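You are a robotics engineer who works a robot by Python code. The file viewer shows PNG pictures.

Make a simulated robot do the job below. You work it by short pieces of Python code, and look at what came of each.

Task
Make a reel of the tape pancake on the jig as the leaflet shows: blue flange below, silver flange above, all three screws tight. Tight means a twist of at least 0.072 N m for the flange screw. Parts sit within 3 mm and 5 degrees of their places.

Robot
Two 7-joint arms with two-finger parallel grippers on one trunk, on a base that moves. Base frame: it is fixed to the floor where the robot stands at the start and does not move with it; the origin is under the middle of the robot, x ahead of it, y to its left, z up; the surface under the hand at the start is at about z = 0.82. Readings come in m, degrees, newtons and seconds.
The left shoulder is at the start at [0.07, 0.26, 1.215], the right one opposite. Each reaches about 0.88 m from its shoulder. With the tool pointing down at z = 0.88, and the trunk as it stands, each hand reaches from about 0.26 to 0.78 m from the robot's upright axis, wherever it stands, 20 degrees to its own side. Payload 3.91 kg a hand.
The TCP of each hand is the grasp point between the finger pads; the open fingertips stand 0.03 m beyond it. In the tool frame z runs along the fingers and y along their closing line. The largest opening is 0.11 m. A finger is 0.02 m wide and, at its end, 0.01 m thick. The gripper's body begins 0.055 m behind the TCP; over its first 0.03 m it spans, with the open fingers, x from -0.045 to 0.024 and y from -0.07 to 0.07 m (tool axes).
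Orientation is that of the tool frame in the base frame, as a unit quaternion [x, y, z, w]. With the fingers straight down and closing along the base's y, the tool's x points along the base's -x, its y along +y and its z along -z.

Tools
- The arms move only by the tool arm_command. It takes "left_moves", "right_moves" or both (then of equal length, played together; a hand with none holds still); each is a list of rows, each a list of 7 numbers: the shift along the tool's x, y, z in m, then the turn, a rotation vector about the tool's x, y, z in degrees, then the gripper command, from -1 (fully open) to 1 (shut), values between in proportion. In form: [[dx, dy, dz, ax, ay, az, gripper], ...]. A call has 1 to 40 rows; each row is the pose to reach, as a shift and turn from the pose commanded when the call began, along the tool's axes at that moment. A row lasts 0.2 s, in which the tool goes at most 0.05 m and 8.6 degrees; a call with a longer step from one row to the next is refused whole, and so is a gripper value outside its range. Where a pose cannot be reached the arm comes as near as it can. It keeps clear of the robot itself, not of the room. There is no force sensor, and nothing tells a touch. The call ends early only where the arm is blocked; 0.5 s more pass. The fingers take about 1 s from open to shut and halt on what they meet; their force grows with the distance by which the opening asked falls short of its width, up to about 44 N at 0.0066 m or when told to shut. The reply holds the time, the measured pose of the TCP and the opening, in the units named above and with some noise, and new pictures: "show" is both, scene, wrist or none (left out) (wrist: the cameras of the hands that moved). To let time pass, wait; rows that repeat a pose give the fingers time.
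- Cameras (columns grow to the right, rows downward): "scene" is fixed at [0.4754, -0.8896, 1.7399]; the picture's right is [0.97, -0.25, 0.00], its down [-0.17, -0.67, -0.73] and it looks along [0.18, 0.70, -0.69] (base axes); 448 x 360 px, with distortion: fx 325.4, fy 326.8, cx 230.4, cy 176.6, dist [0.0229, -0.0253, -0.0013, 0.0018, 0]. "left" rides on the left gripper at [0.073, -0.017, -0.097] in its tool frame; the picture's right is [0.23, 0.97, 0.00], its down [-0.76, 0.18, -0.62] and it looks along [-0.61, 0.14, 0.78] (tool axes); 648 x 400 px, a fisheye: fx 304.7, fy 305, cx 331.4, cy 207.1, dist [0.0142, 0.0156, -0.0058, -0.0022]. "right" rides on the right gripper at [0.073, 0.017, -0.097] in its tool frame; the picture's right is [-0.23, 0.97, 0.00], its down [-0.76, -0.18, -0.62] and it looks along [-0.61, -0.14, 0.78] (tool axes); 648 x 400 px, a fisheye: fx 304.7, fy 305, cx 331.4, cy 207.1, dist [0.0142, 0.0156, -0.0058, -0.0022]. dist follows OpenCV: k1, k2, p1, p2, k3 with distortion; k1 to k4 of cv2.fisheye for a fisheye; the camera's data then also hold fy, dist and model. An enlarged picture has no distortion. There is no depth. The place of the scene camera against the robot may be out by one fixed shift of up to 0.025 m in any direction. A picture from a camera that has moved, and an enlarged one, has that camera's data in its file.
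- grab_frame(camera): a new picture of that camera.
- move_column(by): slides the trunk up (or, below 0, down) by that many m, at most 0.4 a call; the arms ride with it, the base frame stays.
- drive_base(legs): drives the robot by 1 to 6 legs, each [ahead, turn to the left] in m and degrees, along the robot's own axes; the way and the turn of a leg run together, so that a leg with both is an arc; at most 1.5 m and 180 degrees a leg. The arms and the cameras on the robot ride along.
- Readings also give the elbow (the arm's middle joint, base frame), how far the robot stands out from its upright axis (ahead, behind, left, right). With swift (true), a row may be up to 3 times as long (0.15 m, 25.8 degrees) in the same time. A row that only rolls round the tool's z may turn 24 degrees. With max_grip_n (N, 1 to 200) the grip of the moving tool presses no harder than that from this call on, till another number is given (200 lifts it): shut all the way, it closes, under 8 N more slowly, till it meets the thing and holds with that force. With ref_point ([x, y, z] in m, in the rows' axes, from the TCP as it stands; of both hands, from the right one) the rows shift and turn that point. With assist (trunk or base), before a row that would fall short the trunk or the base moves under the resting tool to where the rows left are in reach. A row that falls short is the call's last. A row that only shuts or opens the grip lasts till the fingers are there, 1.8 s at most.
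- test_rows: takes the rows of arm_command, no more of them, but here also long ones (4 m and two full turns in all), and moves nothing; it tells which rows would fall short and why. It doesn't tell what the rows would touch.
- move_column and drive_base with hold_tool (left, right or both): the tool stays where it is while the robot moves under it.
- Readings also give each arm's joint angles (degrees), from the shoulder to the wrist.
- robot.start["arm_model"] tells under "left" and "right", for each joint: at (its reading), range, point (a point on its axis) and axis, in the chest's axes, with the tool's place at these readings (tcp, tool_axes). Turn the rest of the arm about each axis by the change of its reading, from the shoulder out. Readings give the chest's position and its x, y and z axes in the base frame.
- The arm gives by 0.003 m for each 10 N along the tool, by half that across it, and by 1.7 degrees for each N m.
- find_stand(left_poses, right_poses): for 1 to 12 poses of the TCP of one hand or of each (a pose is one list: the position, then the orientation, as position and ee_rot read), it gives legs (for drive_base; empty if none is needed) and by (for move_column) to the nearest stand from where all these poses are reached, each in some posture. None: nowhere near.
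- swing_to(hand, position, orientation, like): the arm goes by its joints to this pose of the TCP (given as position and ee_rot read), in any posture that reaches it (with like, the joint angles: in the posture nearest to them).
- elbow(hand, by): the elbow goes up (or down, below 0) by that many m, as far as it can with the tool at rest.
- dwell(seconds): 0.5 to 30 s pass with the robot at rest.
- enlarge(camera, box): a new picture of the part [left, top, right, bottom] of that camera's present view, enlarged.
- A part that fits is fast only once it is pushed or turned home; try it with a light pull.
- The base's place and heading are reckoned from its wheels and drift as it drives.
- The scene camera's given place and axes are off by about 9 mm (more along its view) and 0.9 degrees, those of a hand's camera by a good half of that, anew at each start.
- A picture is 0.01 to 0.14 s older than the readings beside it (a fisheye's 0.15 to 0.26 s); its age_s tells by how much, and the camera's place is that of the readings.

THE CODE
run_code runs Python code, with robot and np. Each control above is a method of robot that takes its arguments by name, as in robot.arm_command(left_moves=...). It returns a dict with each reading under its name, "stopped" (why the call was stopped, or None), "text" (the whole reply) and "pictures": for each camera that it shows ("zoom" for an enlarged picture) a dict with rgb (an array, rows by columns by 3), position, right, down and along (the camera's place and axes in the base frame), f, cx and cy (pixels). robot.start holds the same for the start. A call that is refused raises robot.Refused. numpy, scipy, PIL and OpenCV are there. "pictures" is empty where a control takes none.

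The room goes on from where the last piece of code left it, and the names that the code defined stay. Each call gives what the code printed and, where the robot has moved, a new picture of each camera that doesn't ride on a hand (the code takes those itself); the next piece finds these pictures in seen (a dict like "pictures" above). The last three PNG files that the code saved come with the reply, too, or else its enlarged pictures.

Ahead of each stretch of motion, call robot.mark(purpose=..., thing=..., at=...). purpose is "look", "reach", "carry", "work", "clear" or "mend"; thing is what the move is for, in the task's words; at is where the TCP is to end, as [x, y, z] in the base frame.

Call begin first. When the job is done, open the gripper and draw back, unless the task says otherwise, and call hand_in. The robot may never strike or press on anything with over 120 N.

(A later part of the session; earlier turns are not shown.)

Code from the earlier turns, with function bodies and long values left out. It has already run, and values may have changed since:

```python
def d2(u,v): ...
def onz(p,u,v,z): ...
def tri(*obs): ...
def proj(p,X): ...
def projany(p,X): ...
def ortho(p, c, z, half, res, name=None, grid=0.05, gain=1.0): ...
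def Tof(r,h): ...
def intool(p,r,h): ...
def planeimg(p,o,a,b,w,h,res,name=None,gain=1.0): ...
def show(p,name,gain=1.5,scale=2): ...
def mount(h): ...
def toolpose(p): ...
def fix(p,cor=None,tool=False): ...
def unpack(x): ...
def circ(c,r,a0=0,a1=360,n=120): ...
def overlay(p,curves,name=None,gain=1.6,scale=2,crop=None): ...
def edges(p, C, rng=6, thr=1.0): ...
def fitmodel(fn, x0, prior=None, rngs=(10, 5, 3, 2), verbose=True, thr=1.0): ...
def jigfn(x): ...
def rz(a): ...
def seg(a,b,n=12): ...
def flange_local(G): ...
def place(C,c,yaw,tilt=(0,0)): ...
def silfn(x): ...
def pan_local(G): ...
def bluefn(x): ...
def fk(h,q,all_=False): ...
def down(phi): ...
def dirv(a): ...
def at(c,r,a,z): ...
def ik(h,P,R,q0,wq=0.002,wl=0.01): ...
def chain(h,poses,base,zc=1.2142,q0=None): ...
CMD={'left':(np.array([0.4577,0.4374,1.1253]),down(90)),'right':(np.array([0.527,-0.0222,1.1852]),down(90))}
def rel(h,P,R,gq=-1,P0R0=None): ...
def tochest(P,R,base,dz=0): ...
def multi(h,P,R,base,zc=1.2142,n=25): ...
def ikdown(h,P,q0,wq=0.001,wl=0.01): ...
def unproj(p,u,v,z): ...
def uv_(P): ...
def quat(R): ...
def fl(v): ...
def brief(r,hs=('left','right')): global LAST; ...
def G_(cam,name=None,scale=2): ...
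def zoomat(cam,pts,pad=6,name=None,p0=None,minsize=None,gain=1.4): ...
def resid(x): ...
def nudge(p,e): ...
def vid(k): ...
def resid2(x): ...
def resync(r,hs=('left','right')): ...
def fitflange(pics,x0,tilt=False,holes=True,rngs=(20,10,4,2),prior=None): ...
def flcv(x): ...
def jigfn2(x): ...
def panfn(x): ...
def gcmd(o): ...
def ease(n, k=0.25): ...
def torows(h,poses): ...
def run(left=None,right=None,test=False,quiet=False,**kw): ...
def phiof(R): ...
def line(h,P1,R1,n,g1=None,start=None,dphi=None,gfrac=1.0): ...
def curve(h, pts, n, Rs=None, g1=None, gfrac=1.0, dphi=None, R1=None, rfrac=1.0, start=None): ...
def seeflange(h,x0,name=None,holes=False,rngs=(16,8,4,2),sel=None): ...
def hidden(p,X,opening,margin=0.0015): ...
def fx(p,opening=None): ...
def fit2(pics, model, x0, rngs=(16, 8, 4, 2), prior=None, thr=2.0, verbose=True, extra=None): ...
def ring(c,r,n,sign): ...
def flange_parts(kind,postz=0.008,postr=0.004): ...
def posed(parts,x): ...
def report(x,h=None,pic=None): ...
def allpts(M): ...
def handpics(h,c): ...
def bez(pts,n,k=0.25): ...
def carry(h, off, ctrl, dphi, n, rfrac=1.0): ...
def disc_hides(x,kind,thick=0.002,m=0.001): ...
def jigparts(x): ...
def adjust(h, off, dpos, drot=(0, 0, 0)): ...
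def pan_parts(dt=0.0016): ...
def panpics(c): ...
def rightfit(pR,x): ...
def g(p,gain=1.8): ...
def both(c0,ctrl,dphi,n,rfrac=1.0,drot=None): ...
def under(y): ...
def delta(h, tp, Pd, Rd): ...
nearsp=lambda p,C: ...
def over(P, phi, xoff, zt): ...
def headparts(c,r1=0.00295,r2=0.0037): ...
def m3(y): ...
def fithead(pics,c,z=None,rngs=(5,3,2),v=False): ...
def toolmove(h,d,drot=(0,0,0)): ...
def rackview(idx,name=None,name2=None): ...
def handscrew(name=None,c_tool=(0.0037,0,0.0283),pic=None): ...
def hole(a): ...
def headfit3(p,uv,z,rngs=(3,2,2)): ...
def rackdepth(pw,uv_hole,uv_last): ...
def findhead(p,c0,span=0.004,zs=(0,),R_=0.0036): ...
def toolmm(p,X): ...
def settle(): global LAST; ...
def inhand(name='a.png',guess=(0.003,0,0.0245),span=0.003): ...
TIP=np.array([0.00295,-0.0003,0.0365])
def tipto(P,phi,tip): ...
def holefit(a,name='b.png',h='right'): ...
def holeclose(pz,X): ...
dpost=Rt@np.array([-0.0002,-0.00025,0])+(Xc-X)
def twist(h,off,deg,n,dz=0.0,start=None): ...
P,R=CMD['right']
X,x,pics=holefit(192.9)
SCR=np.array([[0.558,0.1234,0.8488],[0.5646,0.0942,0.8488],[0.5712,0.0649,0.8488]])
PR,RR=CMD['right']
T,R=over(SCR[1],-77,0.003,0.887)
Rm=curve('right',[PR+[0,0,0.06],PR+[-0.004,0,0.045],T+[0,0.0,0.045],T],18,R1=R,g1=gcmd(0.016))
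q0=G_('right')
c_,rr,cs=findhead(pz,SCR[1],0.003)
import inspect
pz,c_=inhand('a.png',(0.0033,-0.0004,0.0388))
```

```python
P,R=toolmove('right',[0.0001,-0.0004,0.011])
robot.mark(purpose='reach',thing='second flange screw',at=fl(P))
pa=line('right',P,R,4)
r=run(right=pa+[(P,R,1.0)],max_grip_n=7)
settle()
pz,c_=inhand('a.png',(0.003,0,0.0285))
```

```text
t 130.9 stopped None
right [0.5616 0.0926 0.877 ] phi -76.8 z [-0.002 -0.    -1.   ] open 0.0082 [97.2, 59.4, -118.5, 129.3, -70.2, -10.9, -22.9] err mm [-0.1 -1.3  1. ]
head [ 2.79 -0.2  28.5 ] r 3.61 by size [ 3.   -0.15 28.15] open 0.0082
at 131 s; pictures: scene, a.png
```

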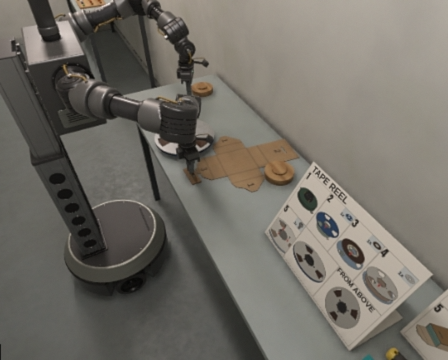

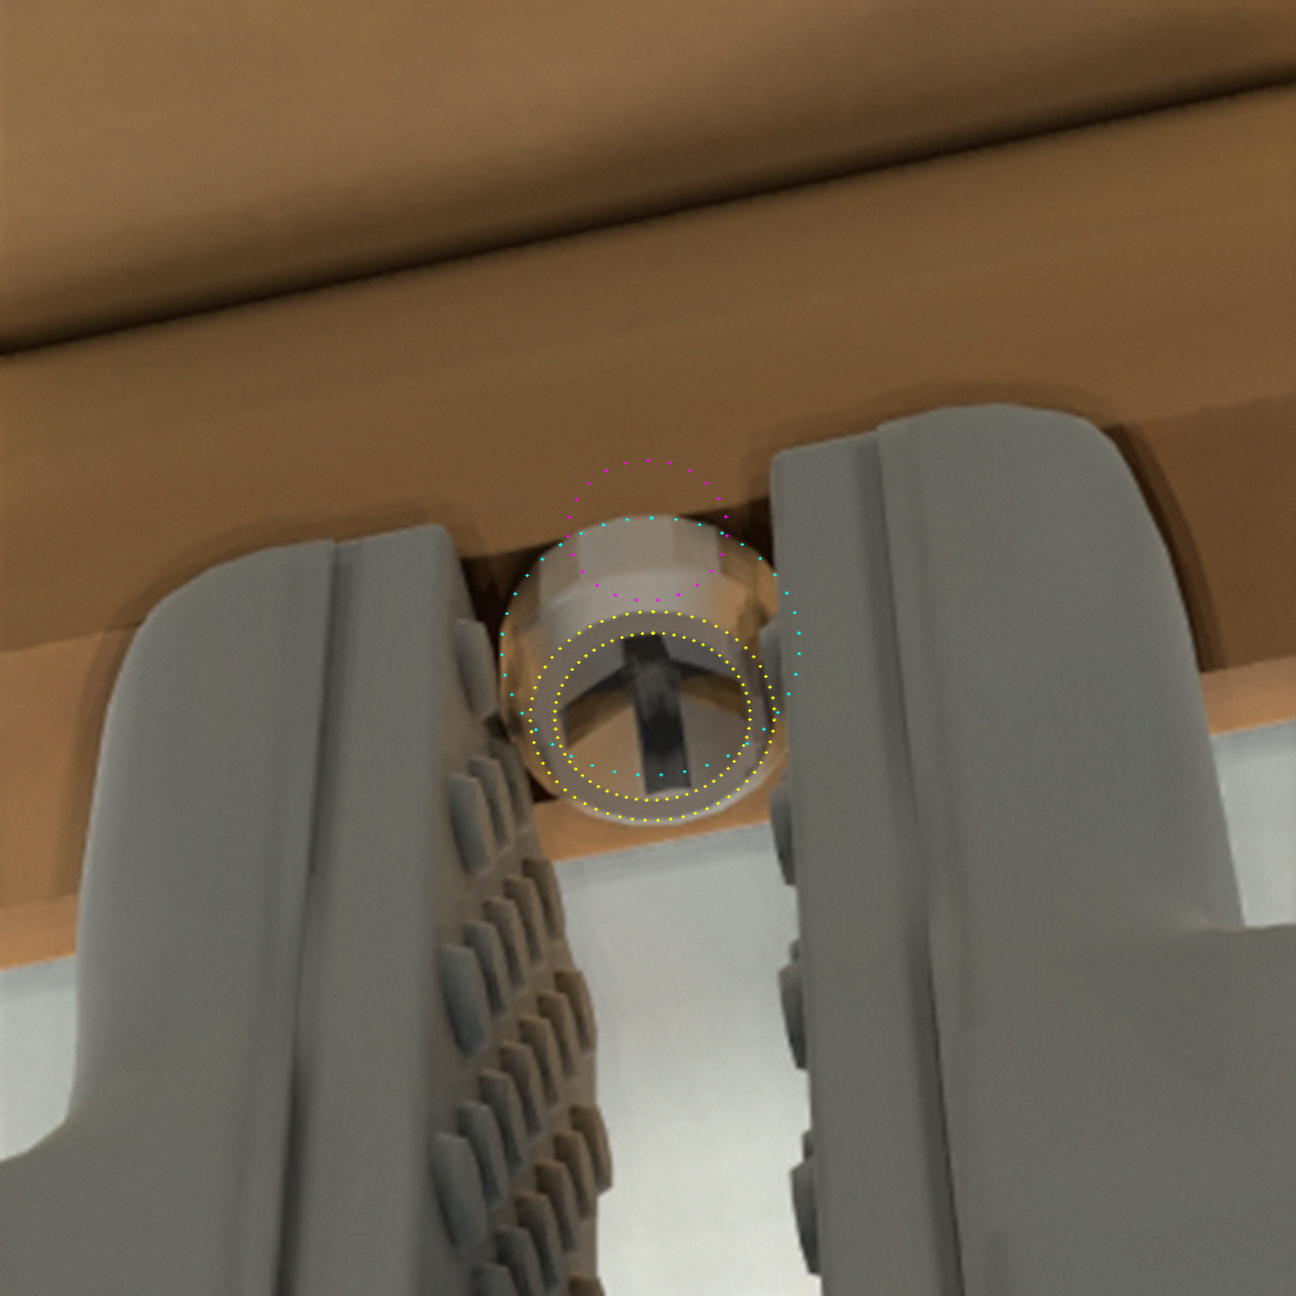

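```python
P,R=toolmove('right',[0,0,-0.0055])
robot.mark(purpose='carry',thing='second flange screw',at=fl(P))
r=run(right=line('right',P,R,5))
settle()
pz=handscrew(); t,Rt=pz['tool']; c_,rr,cs=findhead(pz,t+Rt@np.array([0.003,0,0.0285]),0.004); print('head',toolmm(pz,c_),'r',round(rr*1000,3),'by size',toolmm(pz,cs),'open',LAST['right_opening'])
overlay(pz,[allpts(headparts(c_,rr*0.8,rr)),circ(c_-[0,0,0.0039],0.0045,n=40),circ(c_-[0,0,0.011],0.0025,n=24)],'a.png');
```

```text
t 132.7 stopped None
right [0.5624 0.0927 0.8822] phi -76.8 z [-0.002 -0.    -1.   ] open 0.0082 [97.9, 59.6, -118.2, 129.8, -70.9, -10.2, -22.6] err mm [ 0.7 -1.2  0.7]
head [ 2.79 -0.21 28.5 ] r 3.598 by size [ 2.75 -0.22 28.58] open 0.0082
at 133 s; pictures: scene, a.png
```

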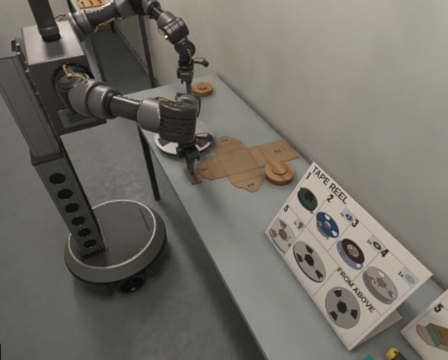

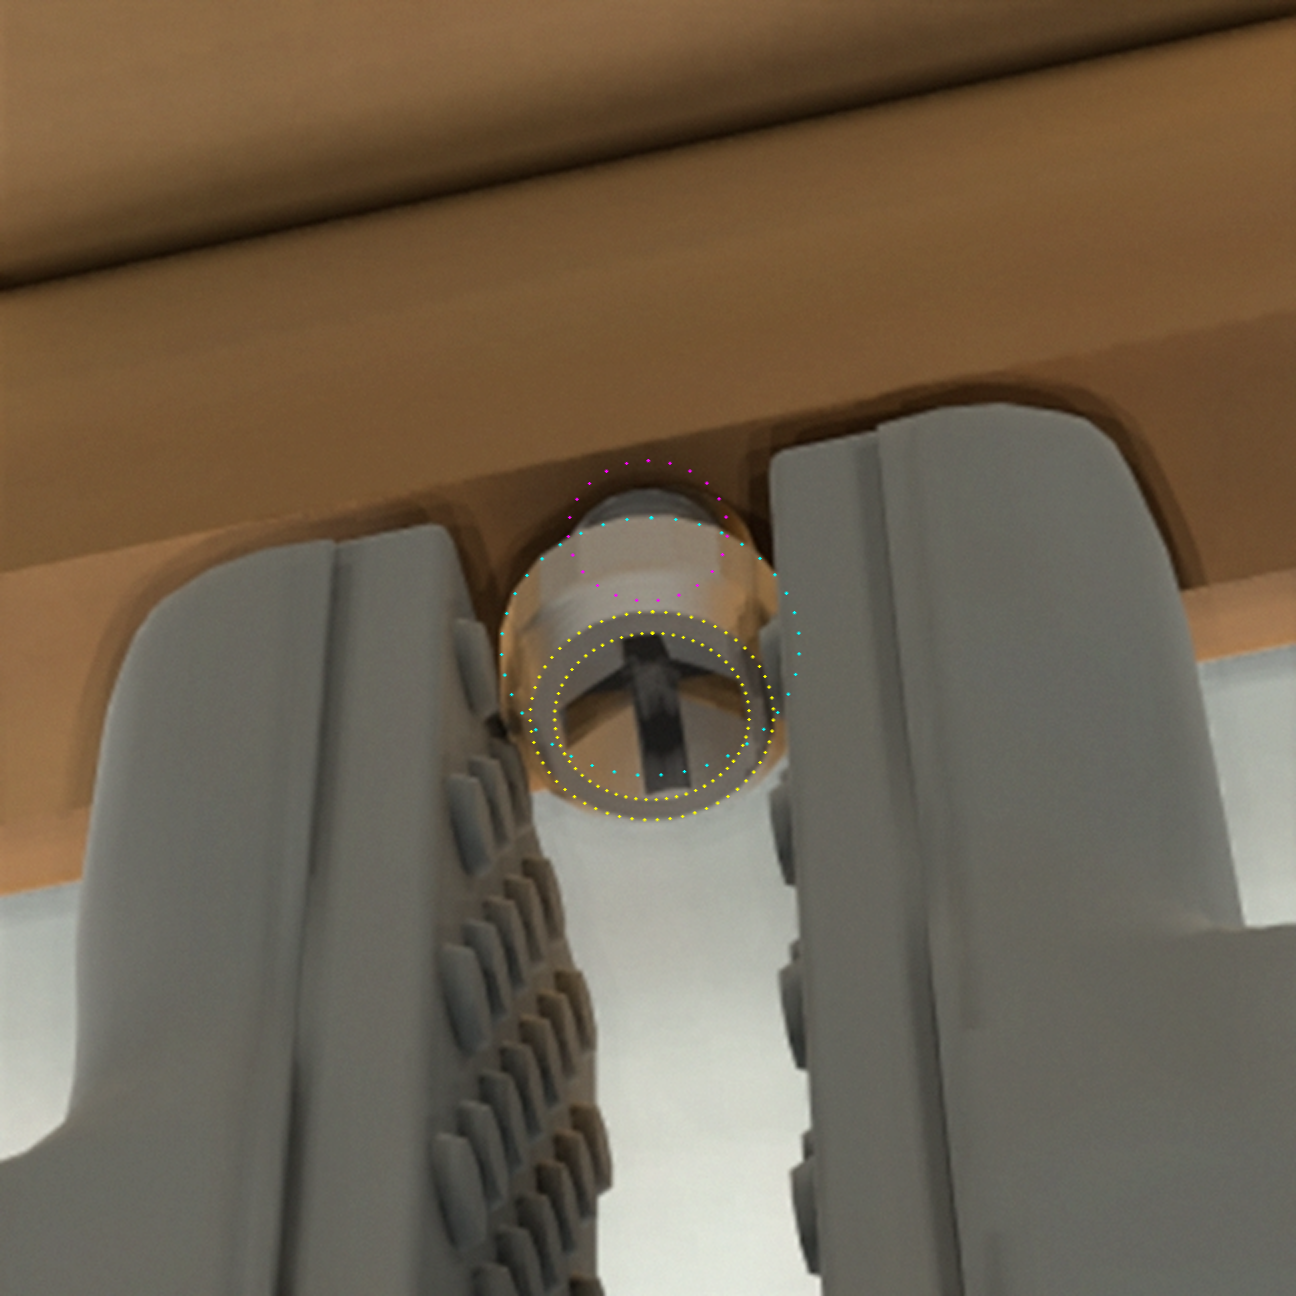

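```python
P,R=toolmove('right',[0,0,-0.008])
robot.mark(purpose='carry',thing='second flange screw',at=fl(P))
r=run(right=line('right',P,R,5))
pz,c_=inhand('a.png',(0.003,0,0.0285))
```

```text
t 134.4 stopped None
right [0.5621 0.0935 0.8899] phi -76.8 z [-0.002 -0.    -1.   ] open 0.0082 [100.0, 59.7, -119.0, 130.7, -71.1, -9.0, -21.8] err mm [ 0.4 -0.4  0.4]
head [ 2.78 -0.19 28.5 ] r 3.609 by size [ 2.97 -0.15 28.18] open 0.0082
at 134 s; pictures: scene, a.png
```

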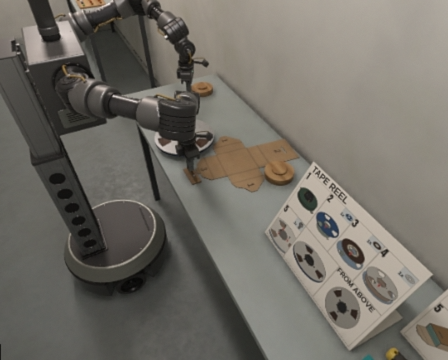

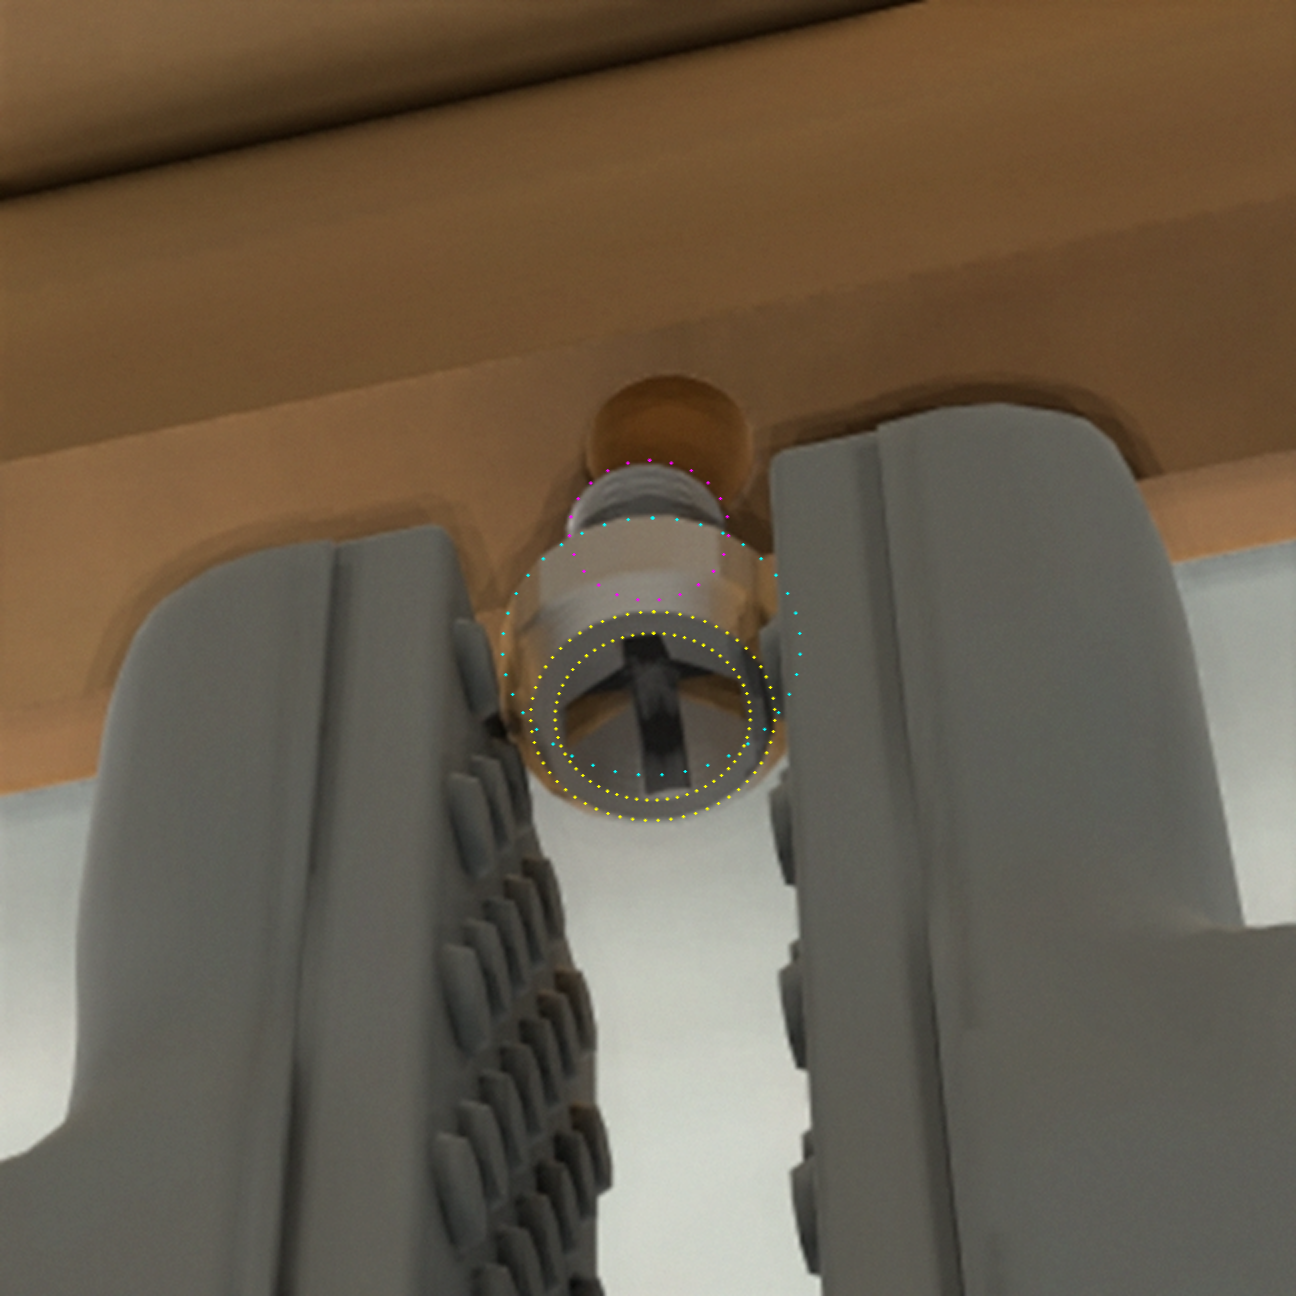

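```python
TIP=np.array([0.0028,-0.0002,0.0402])
H2=hole(312.9); tip0=CMD['right'][0]+CMD['right'][1]@TIP
pa=carry('right',TIP,[tip0+[0,0,0.04],H2+[0.012,-0.03,0.045],H2+[0,0,0.010]],42.9+10+77,22)
print(np.round([p+R@TIP for p,R,g_ in pa],3).tolist())
run(right=pa,test=True)
q=LAST['right_joint angles']
chain('right',[(str(i),pa[i][0],pa[i][1]) for i in (5,10,15,21)],(0.116,0.369,13.1),zc=LAST['chest_position'][2] if 'chest_position' in LAST else 1.2142,q0=q);
print(LAST.keys())
```

```text
[[0.564, 0.095, 0.851], [0.565, 0.096, 0.854], [0.566, 0.098, 0.859], [0.567, 0.104, 0.865], [0.57, 0.113, 0.87], [0.574, 0.125, 0.875], [0.577, 0.137, 0.879], [0.581, 0.15, 0.882], [0.584, 0.162, 0.884], [0.588, 0.175, 0.885], [0.591, 0.188, 0.886], [0.594, 0.201, 0.887], [0.597, 0.214, 0.887], [0.6, 0.227, 0.887], [0.603, 0.24, 0.885], [0.605, 0.253, 0.883], [0.606, 0.265, 0.88], [0.607, 0.275, 0.877], [0.607, 0.283, 0.873], [0.606, 0.288, 0.87], [0.606, 0.29, 0.867], [0.605, 0.291, 0.866]]
every row is in reach
right 5          [ 106.   53. -122.  131.  -69.   -5.  -41.] err 0.0000 elbow [ 0.54 -0.09  1.27]
right 10         [ 106.   42. -120.  127.  -67.   -1.  -74.] err 0.0000 elbow [ 0.58 -0.03  1.28]
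right 15         [ 105.   32. -119.  120.  -66.    1. -109.] err 0.0000 elbow [0.6  0.04 1.29]
right 21         [ 102.   25. -118.  115.  -65.    0. -132.] err 0.0000 elbow [0.61 0.08 1.27]
dict_keys(['stopped', 'text', 't', 'left_position', 'left_ee_rot', 'left_opening', 'left_joint angles', 'left_elbow', 'right_position', 'right_ee_rot', 'right_opening', 'right_joint angles', 'right_elbow', "right joints allow a turn about the tool's z of", 'trunk travel left (down, up)', 'robot x, y, heading', 'stands out', 'chest position', 'chest axes', 'pictures'])
at 134 s; pictures: scene
```

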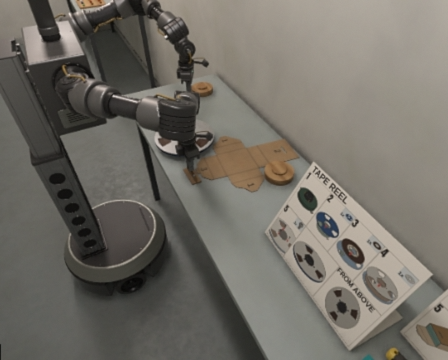

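```python
robot.mark(purpose='carry',thing='second flange screw',at=fl(pa[-1][0]))
r=run(right=pa); settle()
X,x,pics=holefit(312.9)
pz,c_=inhand('a.png',(0.003,0,0.0285))
Xc,rr=holeclose(pz,X); print('hole in tool',toolmm(pz,X),'close',toolmm(pz,Xc),rr)
overlay(pz,[allpts(headparts(c_)),circ(Xc,rr,n=50),circ(X,0.0031,n=30)],'a.png');
show(pics[2],'b.png')
```

```text
t 139.4 stopped None
right [0.6049 0.29   0.906 ] phi 52.8 z [-0.001  0.003 -1.   ] open 0.0082 [99.7, 26.7, -114.6, 115.2, -67.9, -0.5, -133.1] err mm [-2.8  0.3 -0.7]
  n 287 med 0.22 inl 0.8
world [0.5754 0.3242 0.8559] yaw 72.62 tilt [-0.03  0.02]
head [ 2.79 -0.2  28.5 ] r 3.601 by size [ 2.81 -0.19 28.47] open 0.0082
  n 58 med 0.18 inl 0.91
hole in tool [ 1.3   0.66 51.63] close [ 1.2   0.67 51.63] 0.003112021798195836
at 140 s; pictures: scene, a.png, b.png
```

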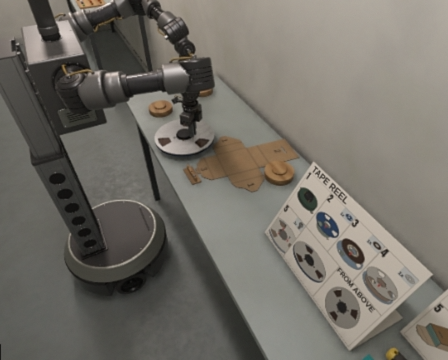

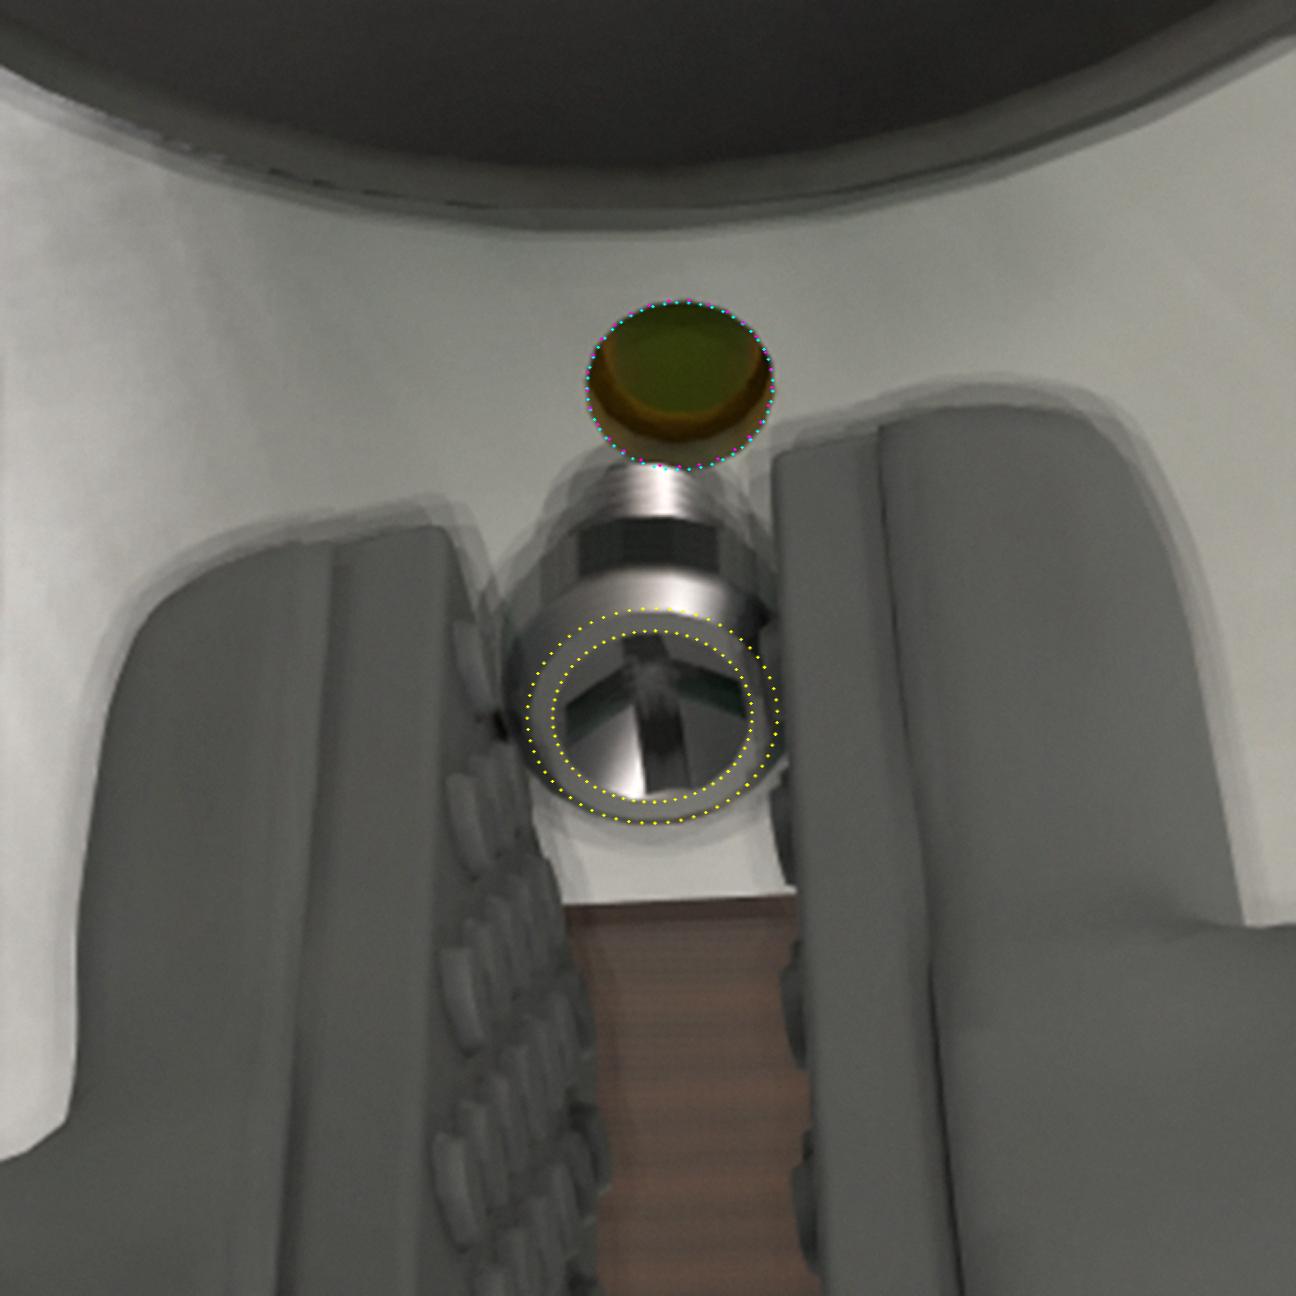

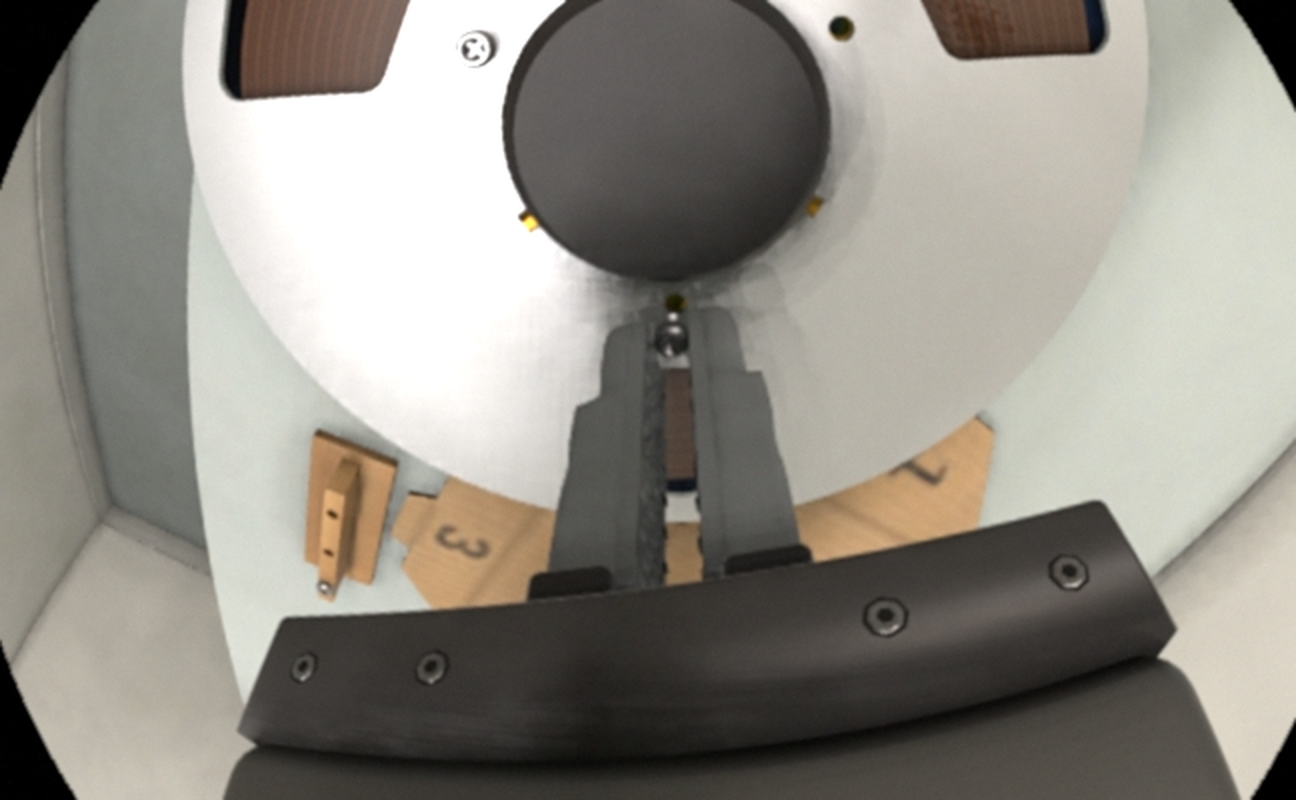

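```python
P,R=toolmove('right',[-0.00155,0.00087,0.0094])
robot.mark(purpose='carry',thing='second flange screw',at=fl(P))
r=run(right=line('right',P,R,4)); settle()
X,x,pics=holefit(312.9)
pz,c_=inhand('a.png',(0.003,0,0.0285))
print('hole in tool',toolmm(pz,X))
overlay(pz,[allpts(headparts(c_)),circ(X,0.0031,n=50)],'a.png');
pl=fx(zoomat('left',circ(H2+[0,0,0.004],0.016),4,'b.png'))
```

```text
t 140.9 stopped None
right [0.6093 0.2879 0.8981] phi 52.8 z [-0.004  0.001 -1.   ] open 0.0082 [98.6, 26.6, -115.0, 114.3, -67.5, -1.4, -133.9] err mm [-0.1 -1.5  0.8]
  n 254 med 0.23 inl 0.83
world [0.575  0.3255 0.855 ] yaw 72.66 tilt [-0.16  0.1 ]
head [ 2.8  -0.21 28.5 ] r 3.587 by size [ 2.53 -0.27 28.95] open 0.0082
hole in tool [ 2.74  0.08 42.52]
at 141 s; pictures: scene, a.png, b.png
```

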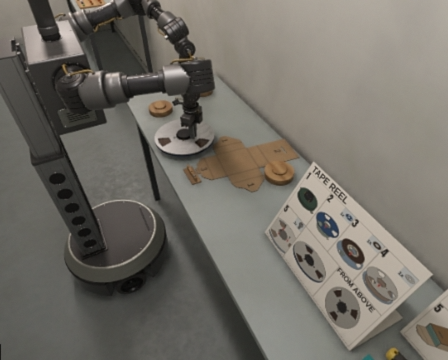

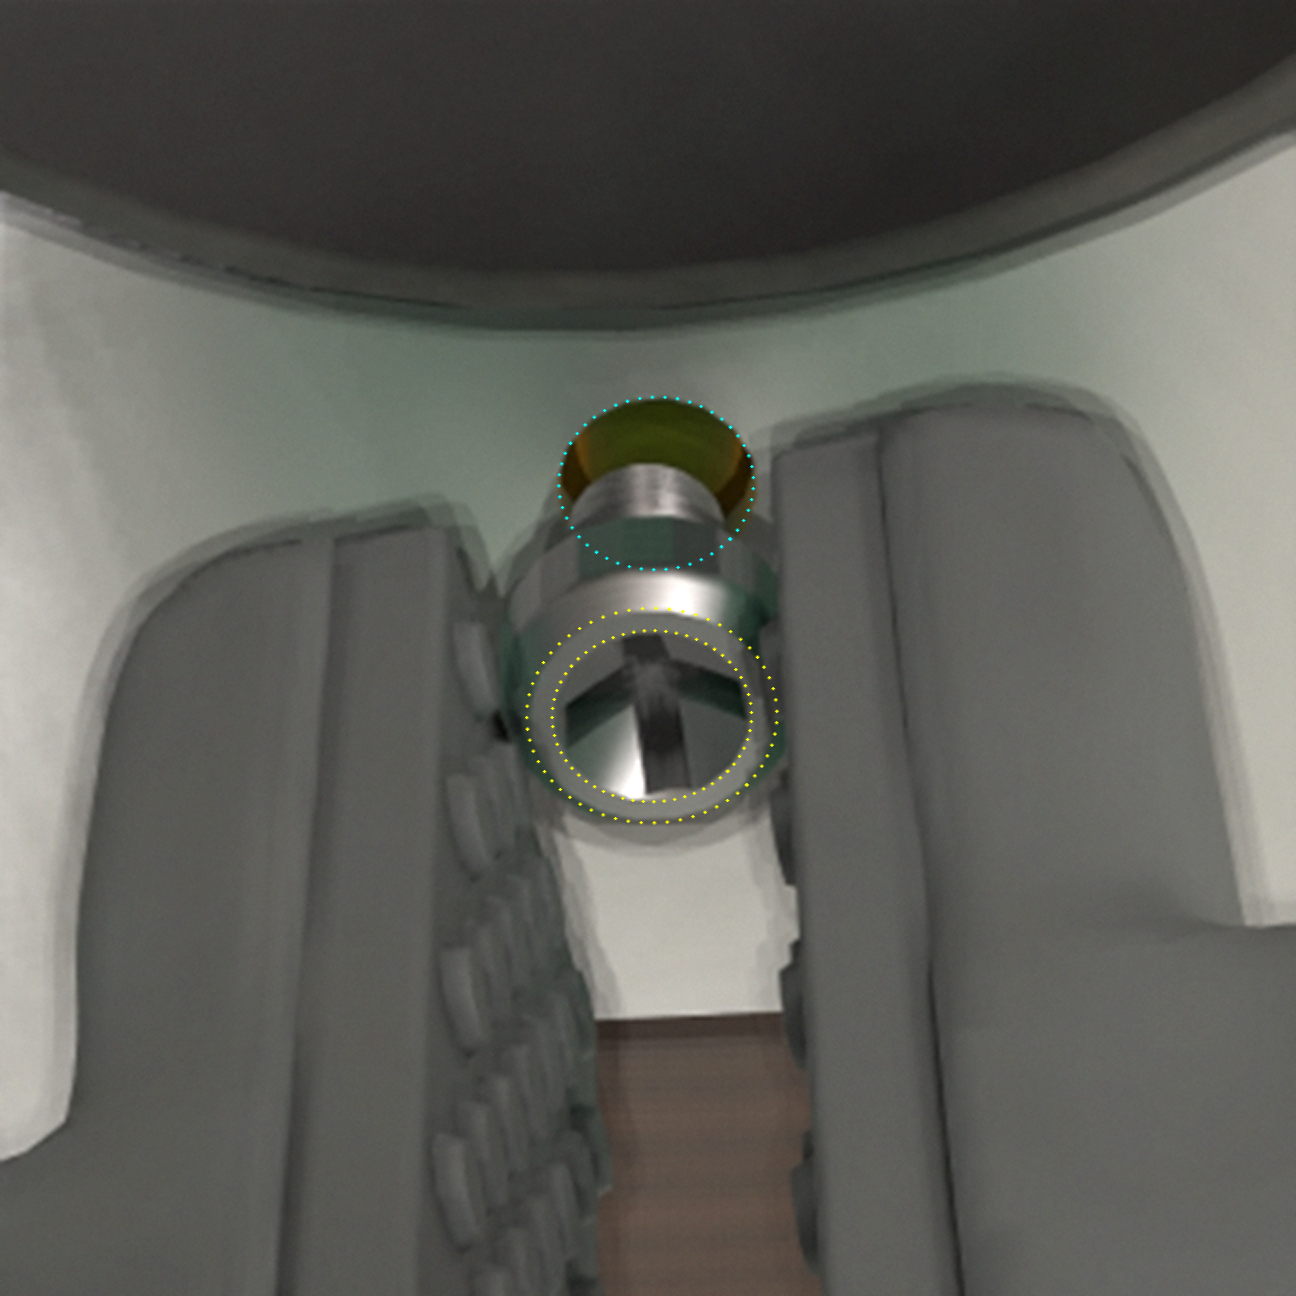

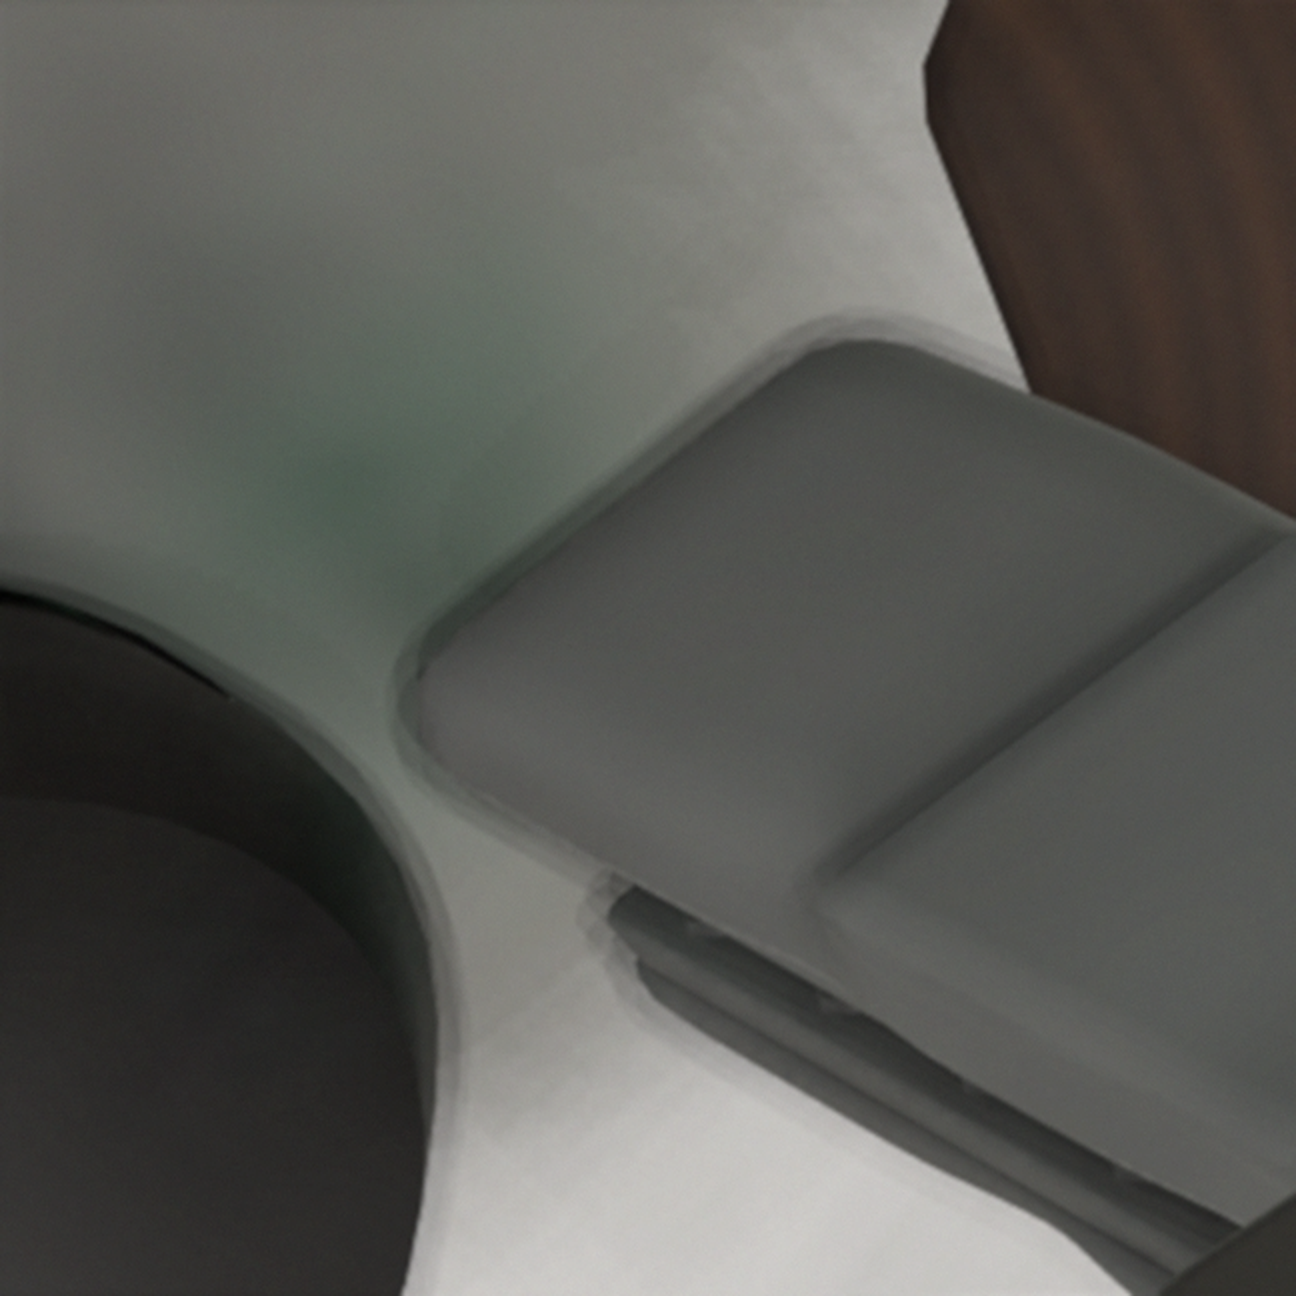

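```python
P,R=toolmove('right',[-0.00005,0.00025,0.0060])
robot.mark(purpose='carry',thing='second flange screw',at=fl(P))
r=run(right=line('right',P,R,5))
tw=twist('right',TIP,22,4,dz=-0.0006)
robot.mark(purpose='work',thing='second flange screw',at=fl(tw[-1][0]))
r=run(right=tw); settle()
X,x,pics=holefit(312.9)
pz,c_=inhand('a.png',(0.003,0,0.0285))
print('hole in tool',toolmm(pz,X))
overlay(pz,[allpts(headparts(c_)),circ(X,0.0031,n=50)],'a.png');
```

```text
t 142.6 stopped None
right [0.6094 0.2882 0.8907] phi 52.8 z [-0.001  0.003 -1.   ] open 0.0084 [97.9, 26.5, -115.2, 113.7, -67.2, -1.9, -134.3] err mm [-0.2 -1.4 -0.6]
t 143.9 stopped None
right [0.6086 0.2869 0.8905] phi 31.0 z [-0.004  0.    -1.   ] open 0.0084 [96.6, 27.1, -113.4, 113.7, -68.9, -2.4, -112.9] err mm [-0.3 -1.9 -0.2]
  n 285 med 0.27 inl 0.83
world [0.5755 0.3257 0.8559] yaw 72.91 tilt [-0.15  0.08]
head [ 3.49 -0.15 28.5 ] r 3.609 by size [ 3.67 -0.11 28.21] open 0.0084
hole in tool [ 3.31 -0.11 35.89]
at 144 s; pictures: scene, a.png
```

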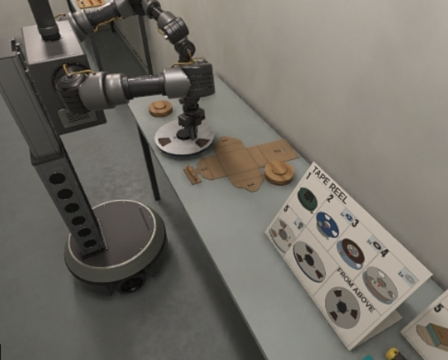

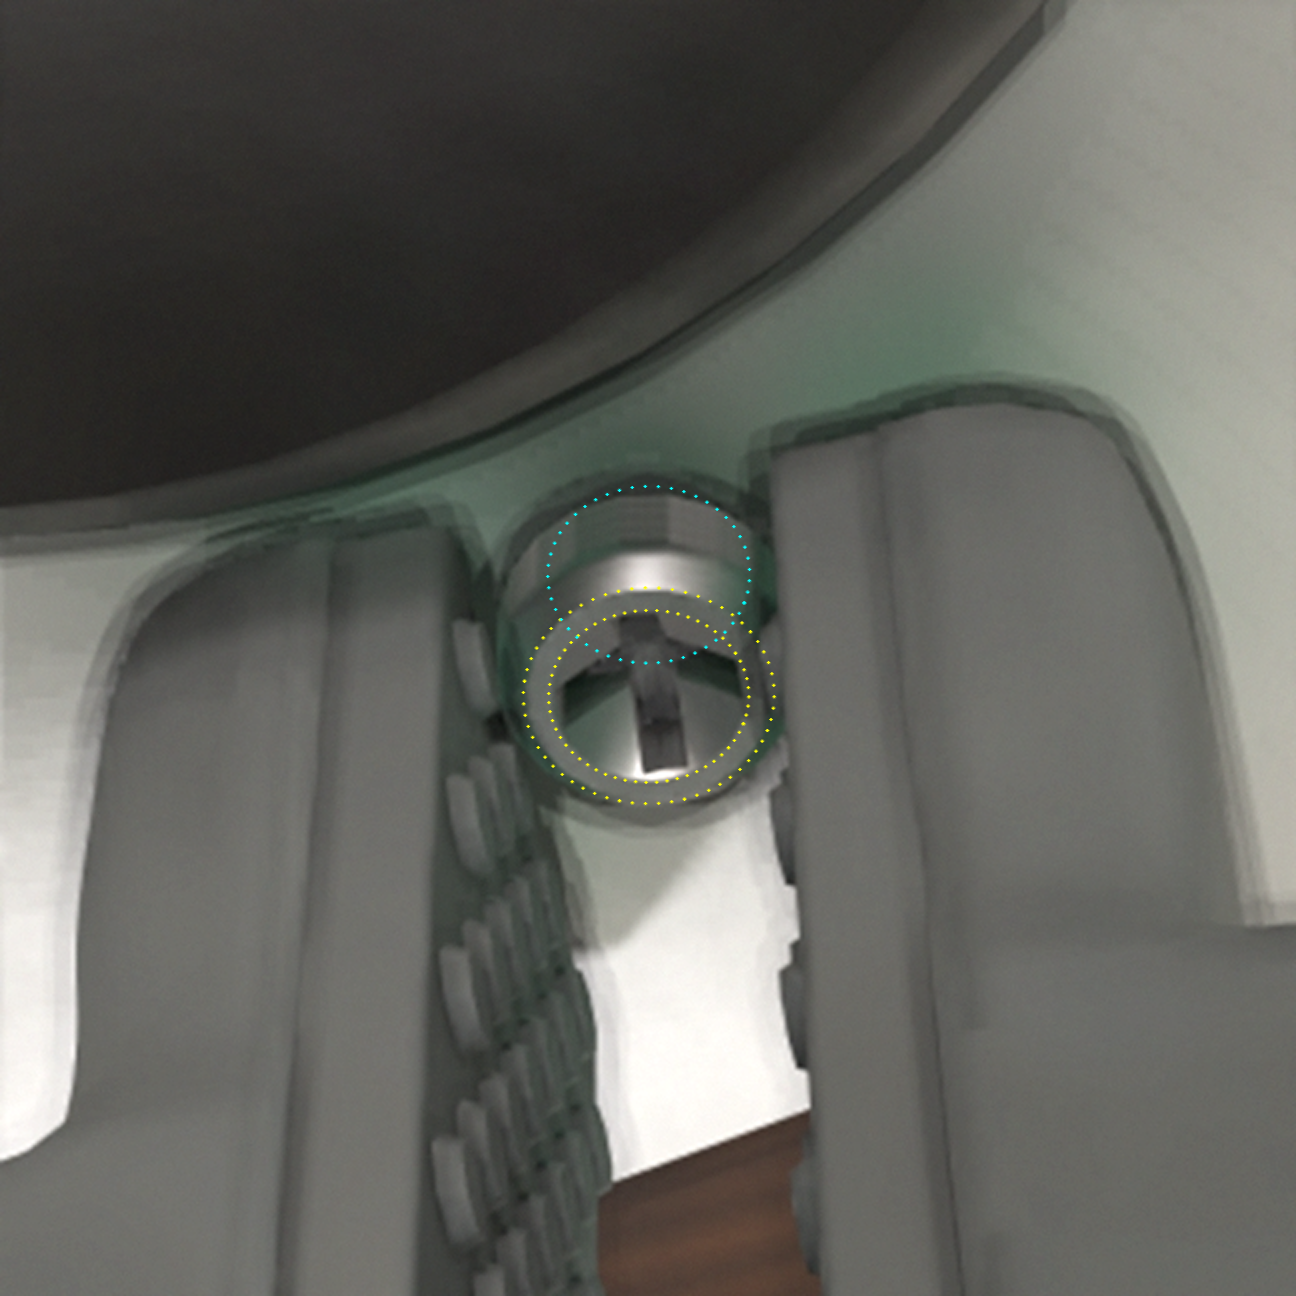

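```python
P0,R0=CMD['right']; go=gcmd(0.0125)
robot.mark(purpose='clear',thing='second flange screw',at=fl(P0+[0,0,0.014]))
r=run(right=[(P0,R0,go)]+line('right',P0+[0,0,0.014],R0,3,start=(P0,R0,go)))
q0=G_('right'); t,Rt=toolpose(q0)
pz=fx(zoomat('right',circ(H2+[0.002,0,0.005],0.013),4,'a.png',p0=q0,gain=1.6))
H3=np.array([0.5684,0.0646,0.887])
P1,R1=CMD['right']
pa=curve('right',[P1+[0.004,-0.004,0.03],H3+[0,0.03,0.04],H3],18,dphi=-77-phiof(R1),g1=gcmd(0.016)); pa[-1]=(H3,down(-77),pa[-1][2])
BASE=(0.116,0.369,13.1)
def ch(x,y,z,b=None):
    b=b or BASE; return np.array([b[0],b[1],0])+rz(b[2])@np.array([x,y,z])
LP=ch(0.43,0.24,1.05)
pl=curve('left',[CMD['left'][0]+[-0.03,0.06,0.05],LP],18)
run(left=pl,right=pa,test=True); print(LP)
```

```text
t 145.8 stopped None
right [0.609  0.2897 0.9047] phi 31.0 z [-0.003  0.002 -1.   ] open 0.012 [98.1, 27.2, -112.5, 114.5, -69.8, -0.8, -112.1] err mm [ 0.1  0.9 -0. ]
every row is in reach
[0.4804 0.7002 1.05  ]
at 146 s; pictures: scene, a.png
```

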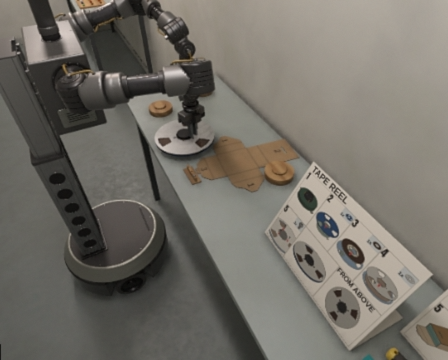

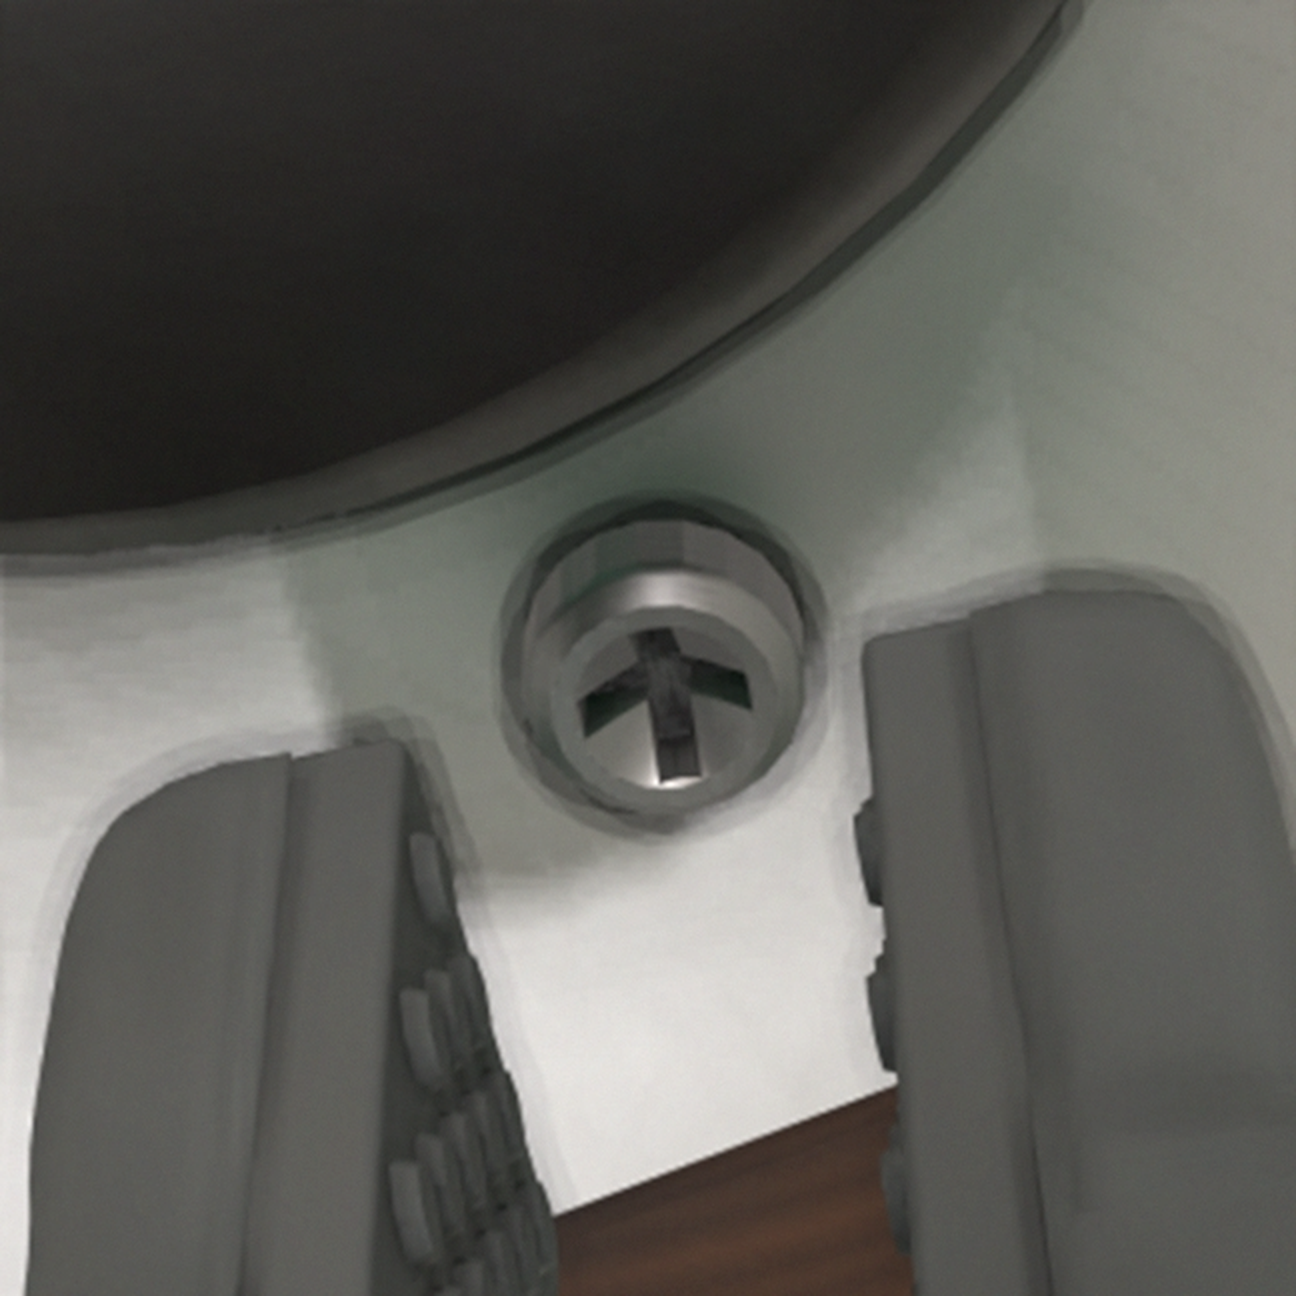

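```python
robot.mark(purpose='reach',thing='third flange screw',at=fl(H3))
r=run(left=pl,right=pa); settle()
pz=handscrew(); t,Rt=pz['tool']; c0=t+Rt@np.array([0.003,0,0.039]); c_,rr,cs=findhead(pz,c0,0.005); print('head',toolmm(pz,c_),'r',round(rr*1000,3),'by size',toolmm(pz,cs),'open',LAST['right_opening'])
overlay(pz,[allpts(headparts(c_,rr*0.8,rr)),circ(c_-[0,0,0.0039],0.0045,n=40)],'a.png');
print(LAST['left_elbow'])
```

```text
t 150.3 stopped None
left [0.4804 0.7013 1.0503] phi -105.2 z [ 0.001 -0.004 -1.   ] open 0.0 [122.8, 35.5, -115.3, 127.3, -69.6, 17.7, -29.2] err mm [-0.   1.1  0.3]
right [0.5678 0.0625 0.8878] phi -76.9 z [ 0.    -0.002 -1.   ] open 0.0159 [98.9, 64.7, -117.8, 127.9, -72.0, -9.0, -29.0] err mm [-0.6 -2.1  0.8]
head [ 3.49  0.05 39.  ] r 3.583 by size [ 3.14 -0.02 39.63] open 0.0159
[0.35, 0.8953, 1.3812]
at 151 s; pictures: scene, a.png
```

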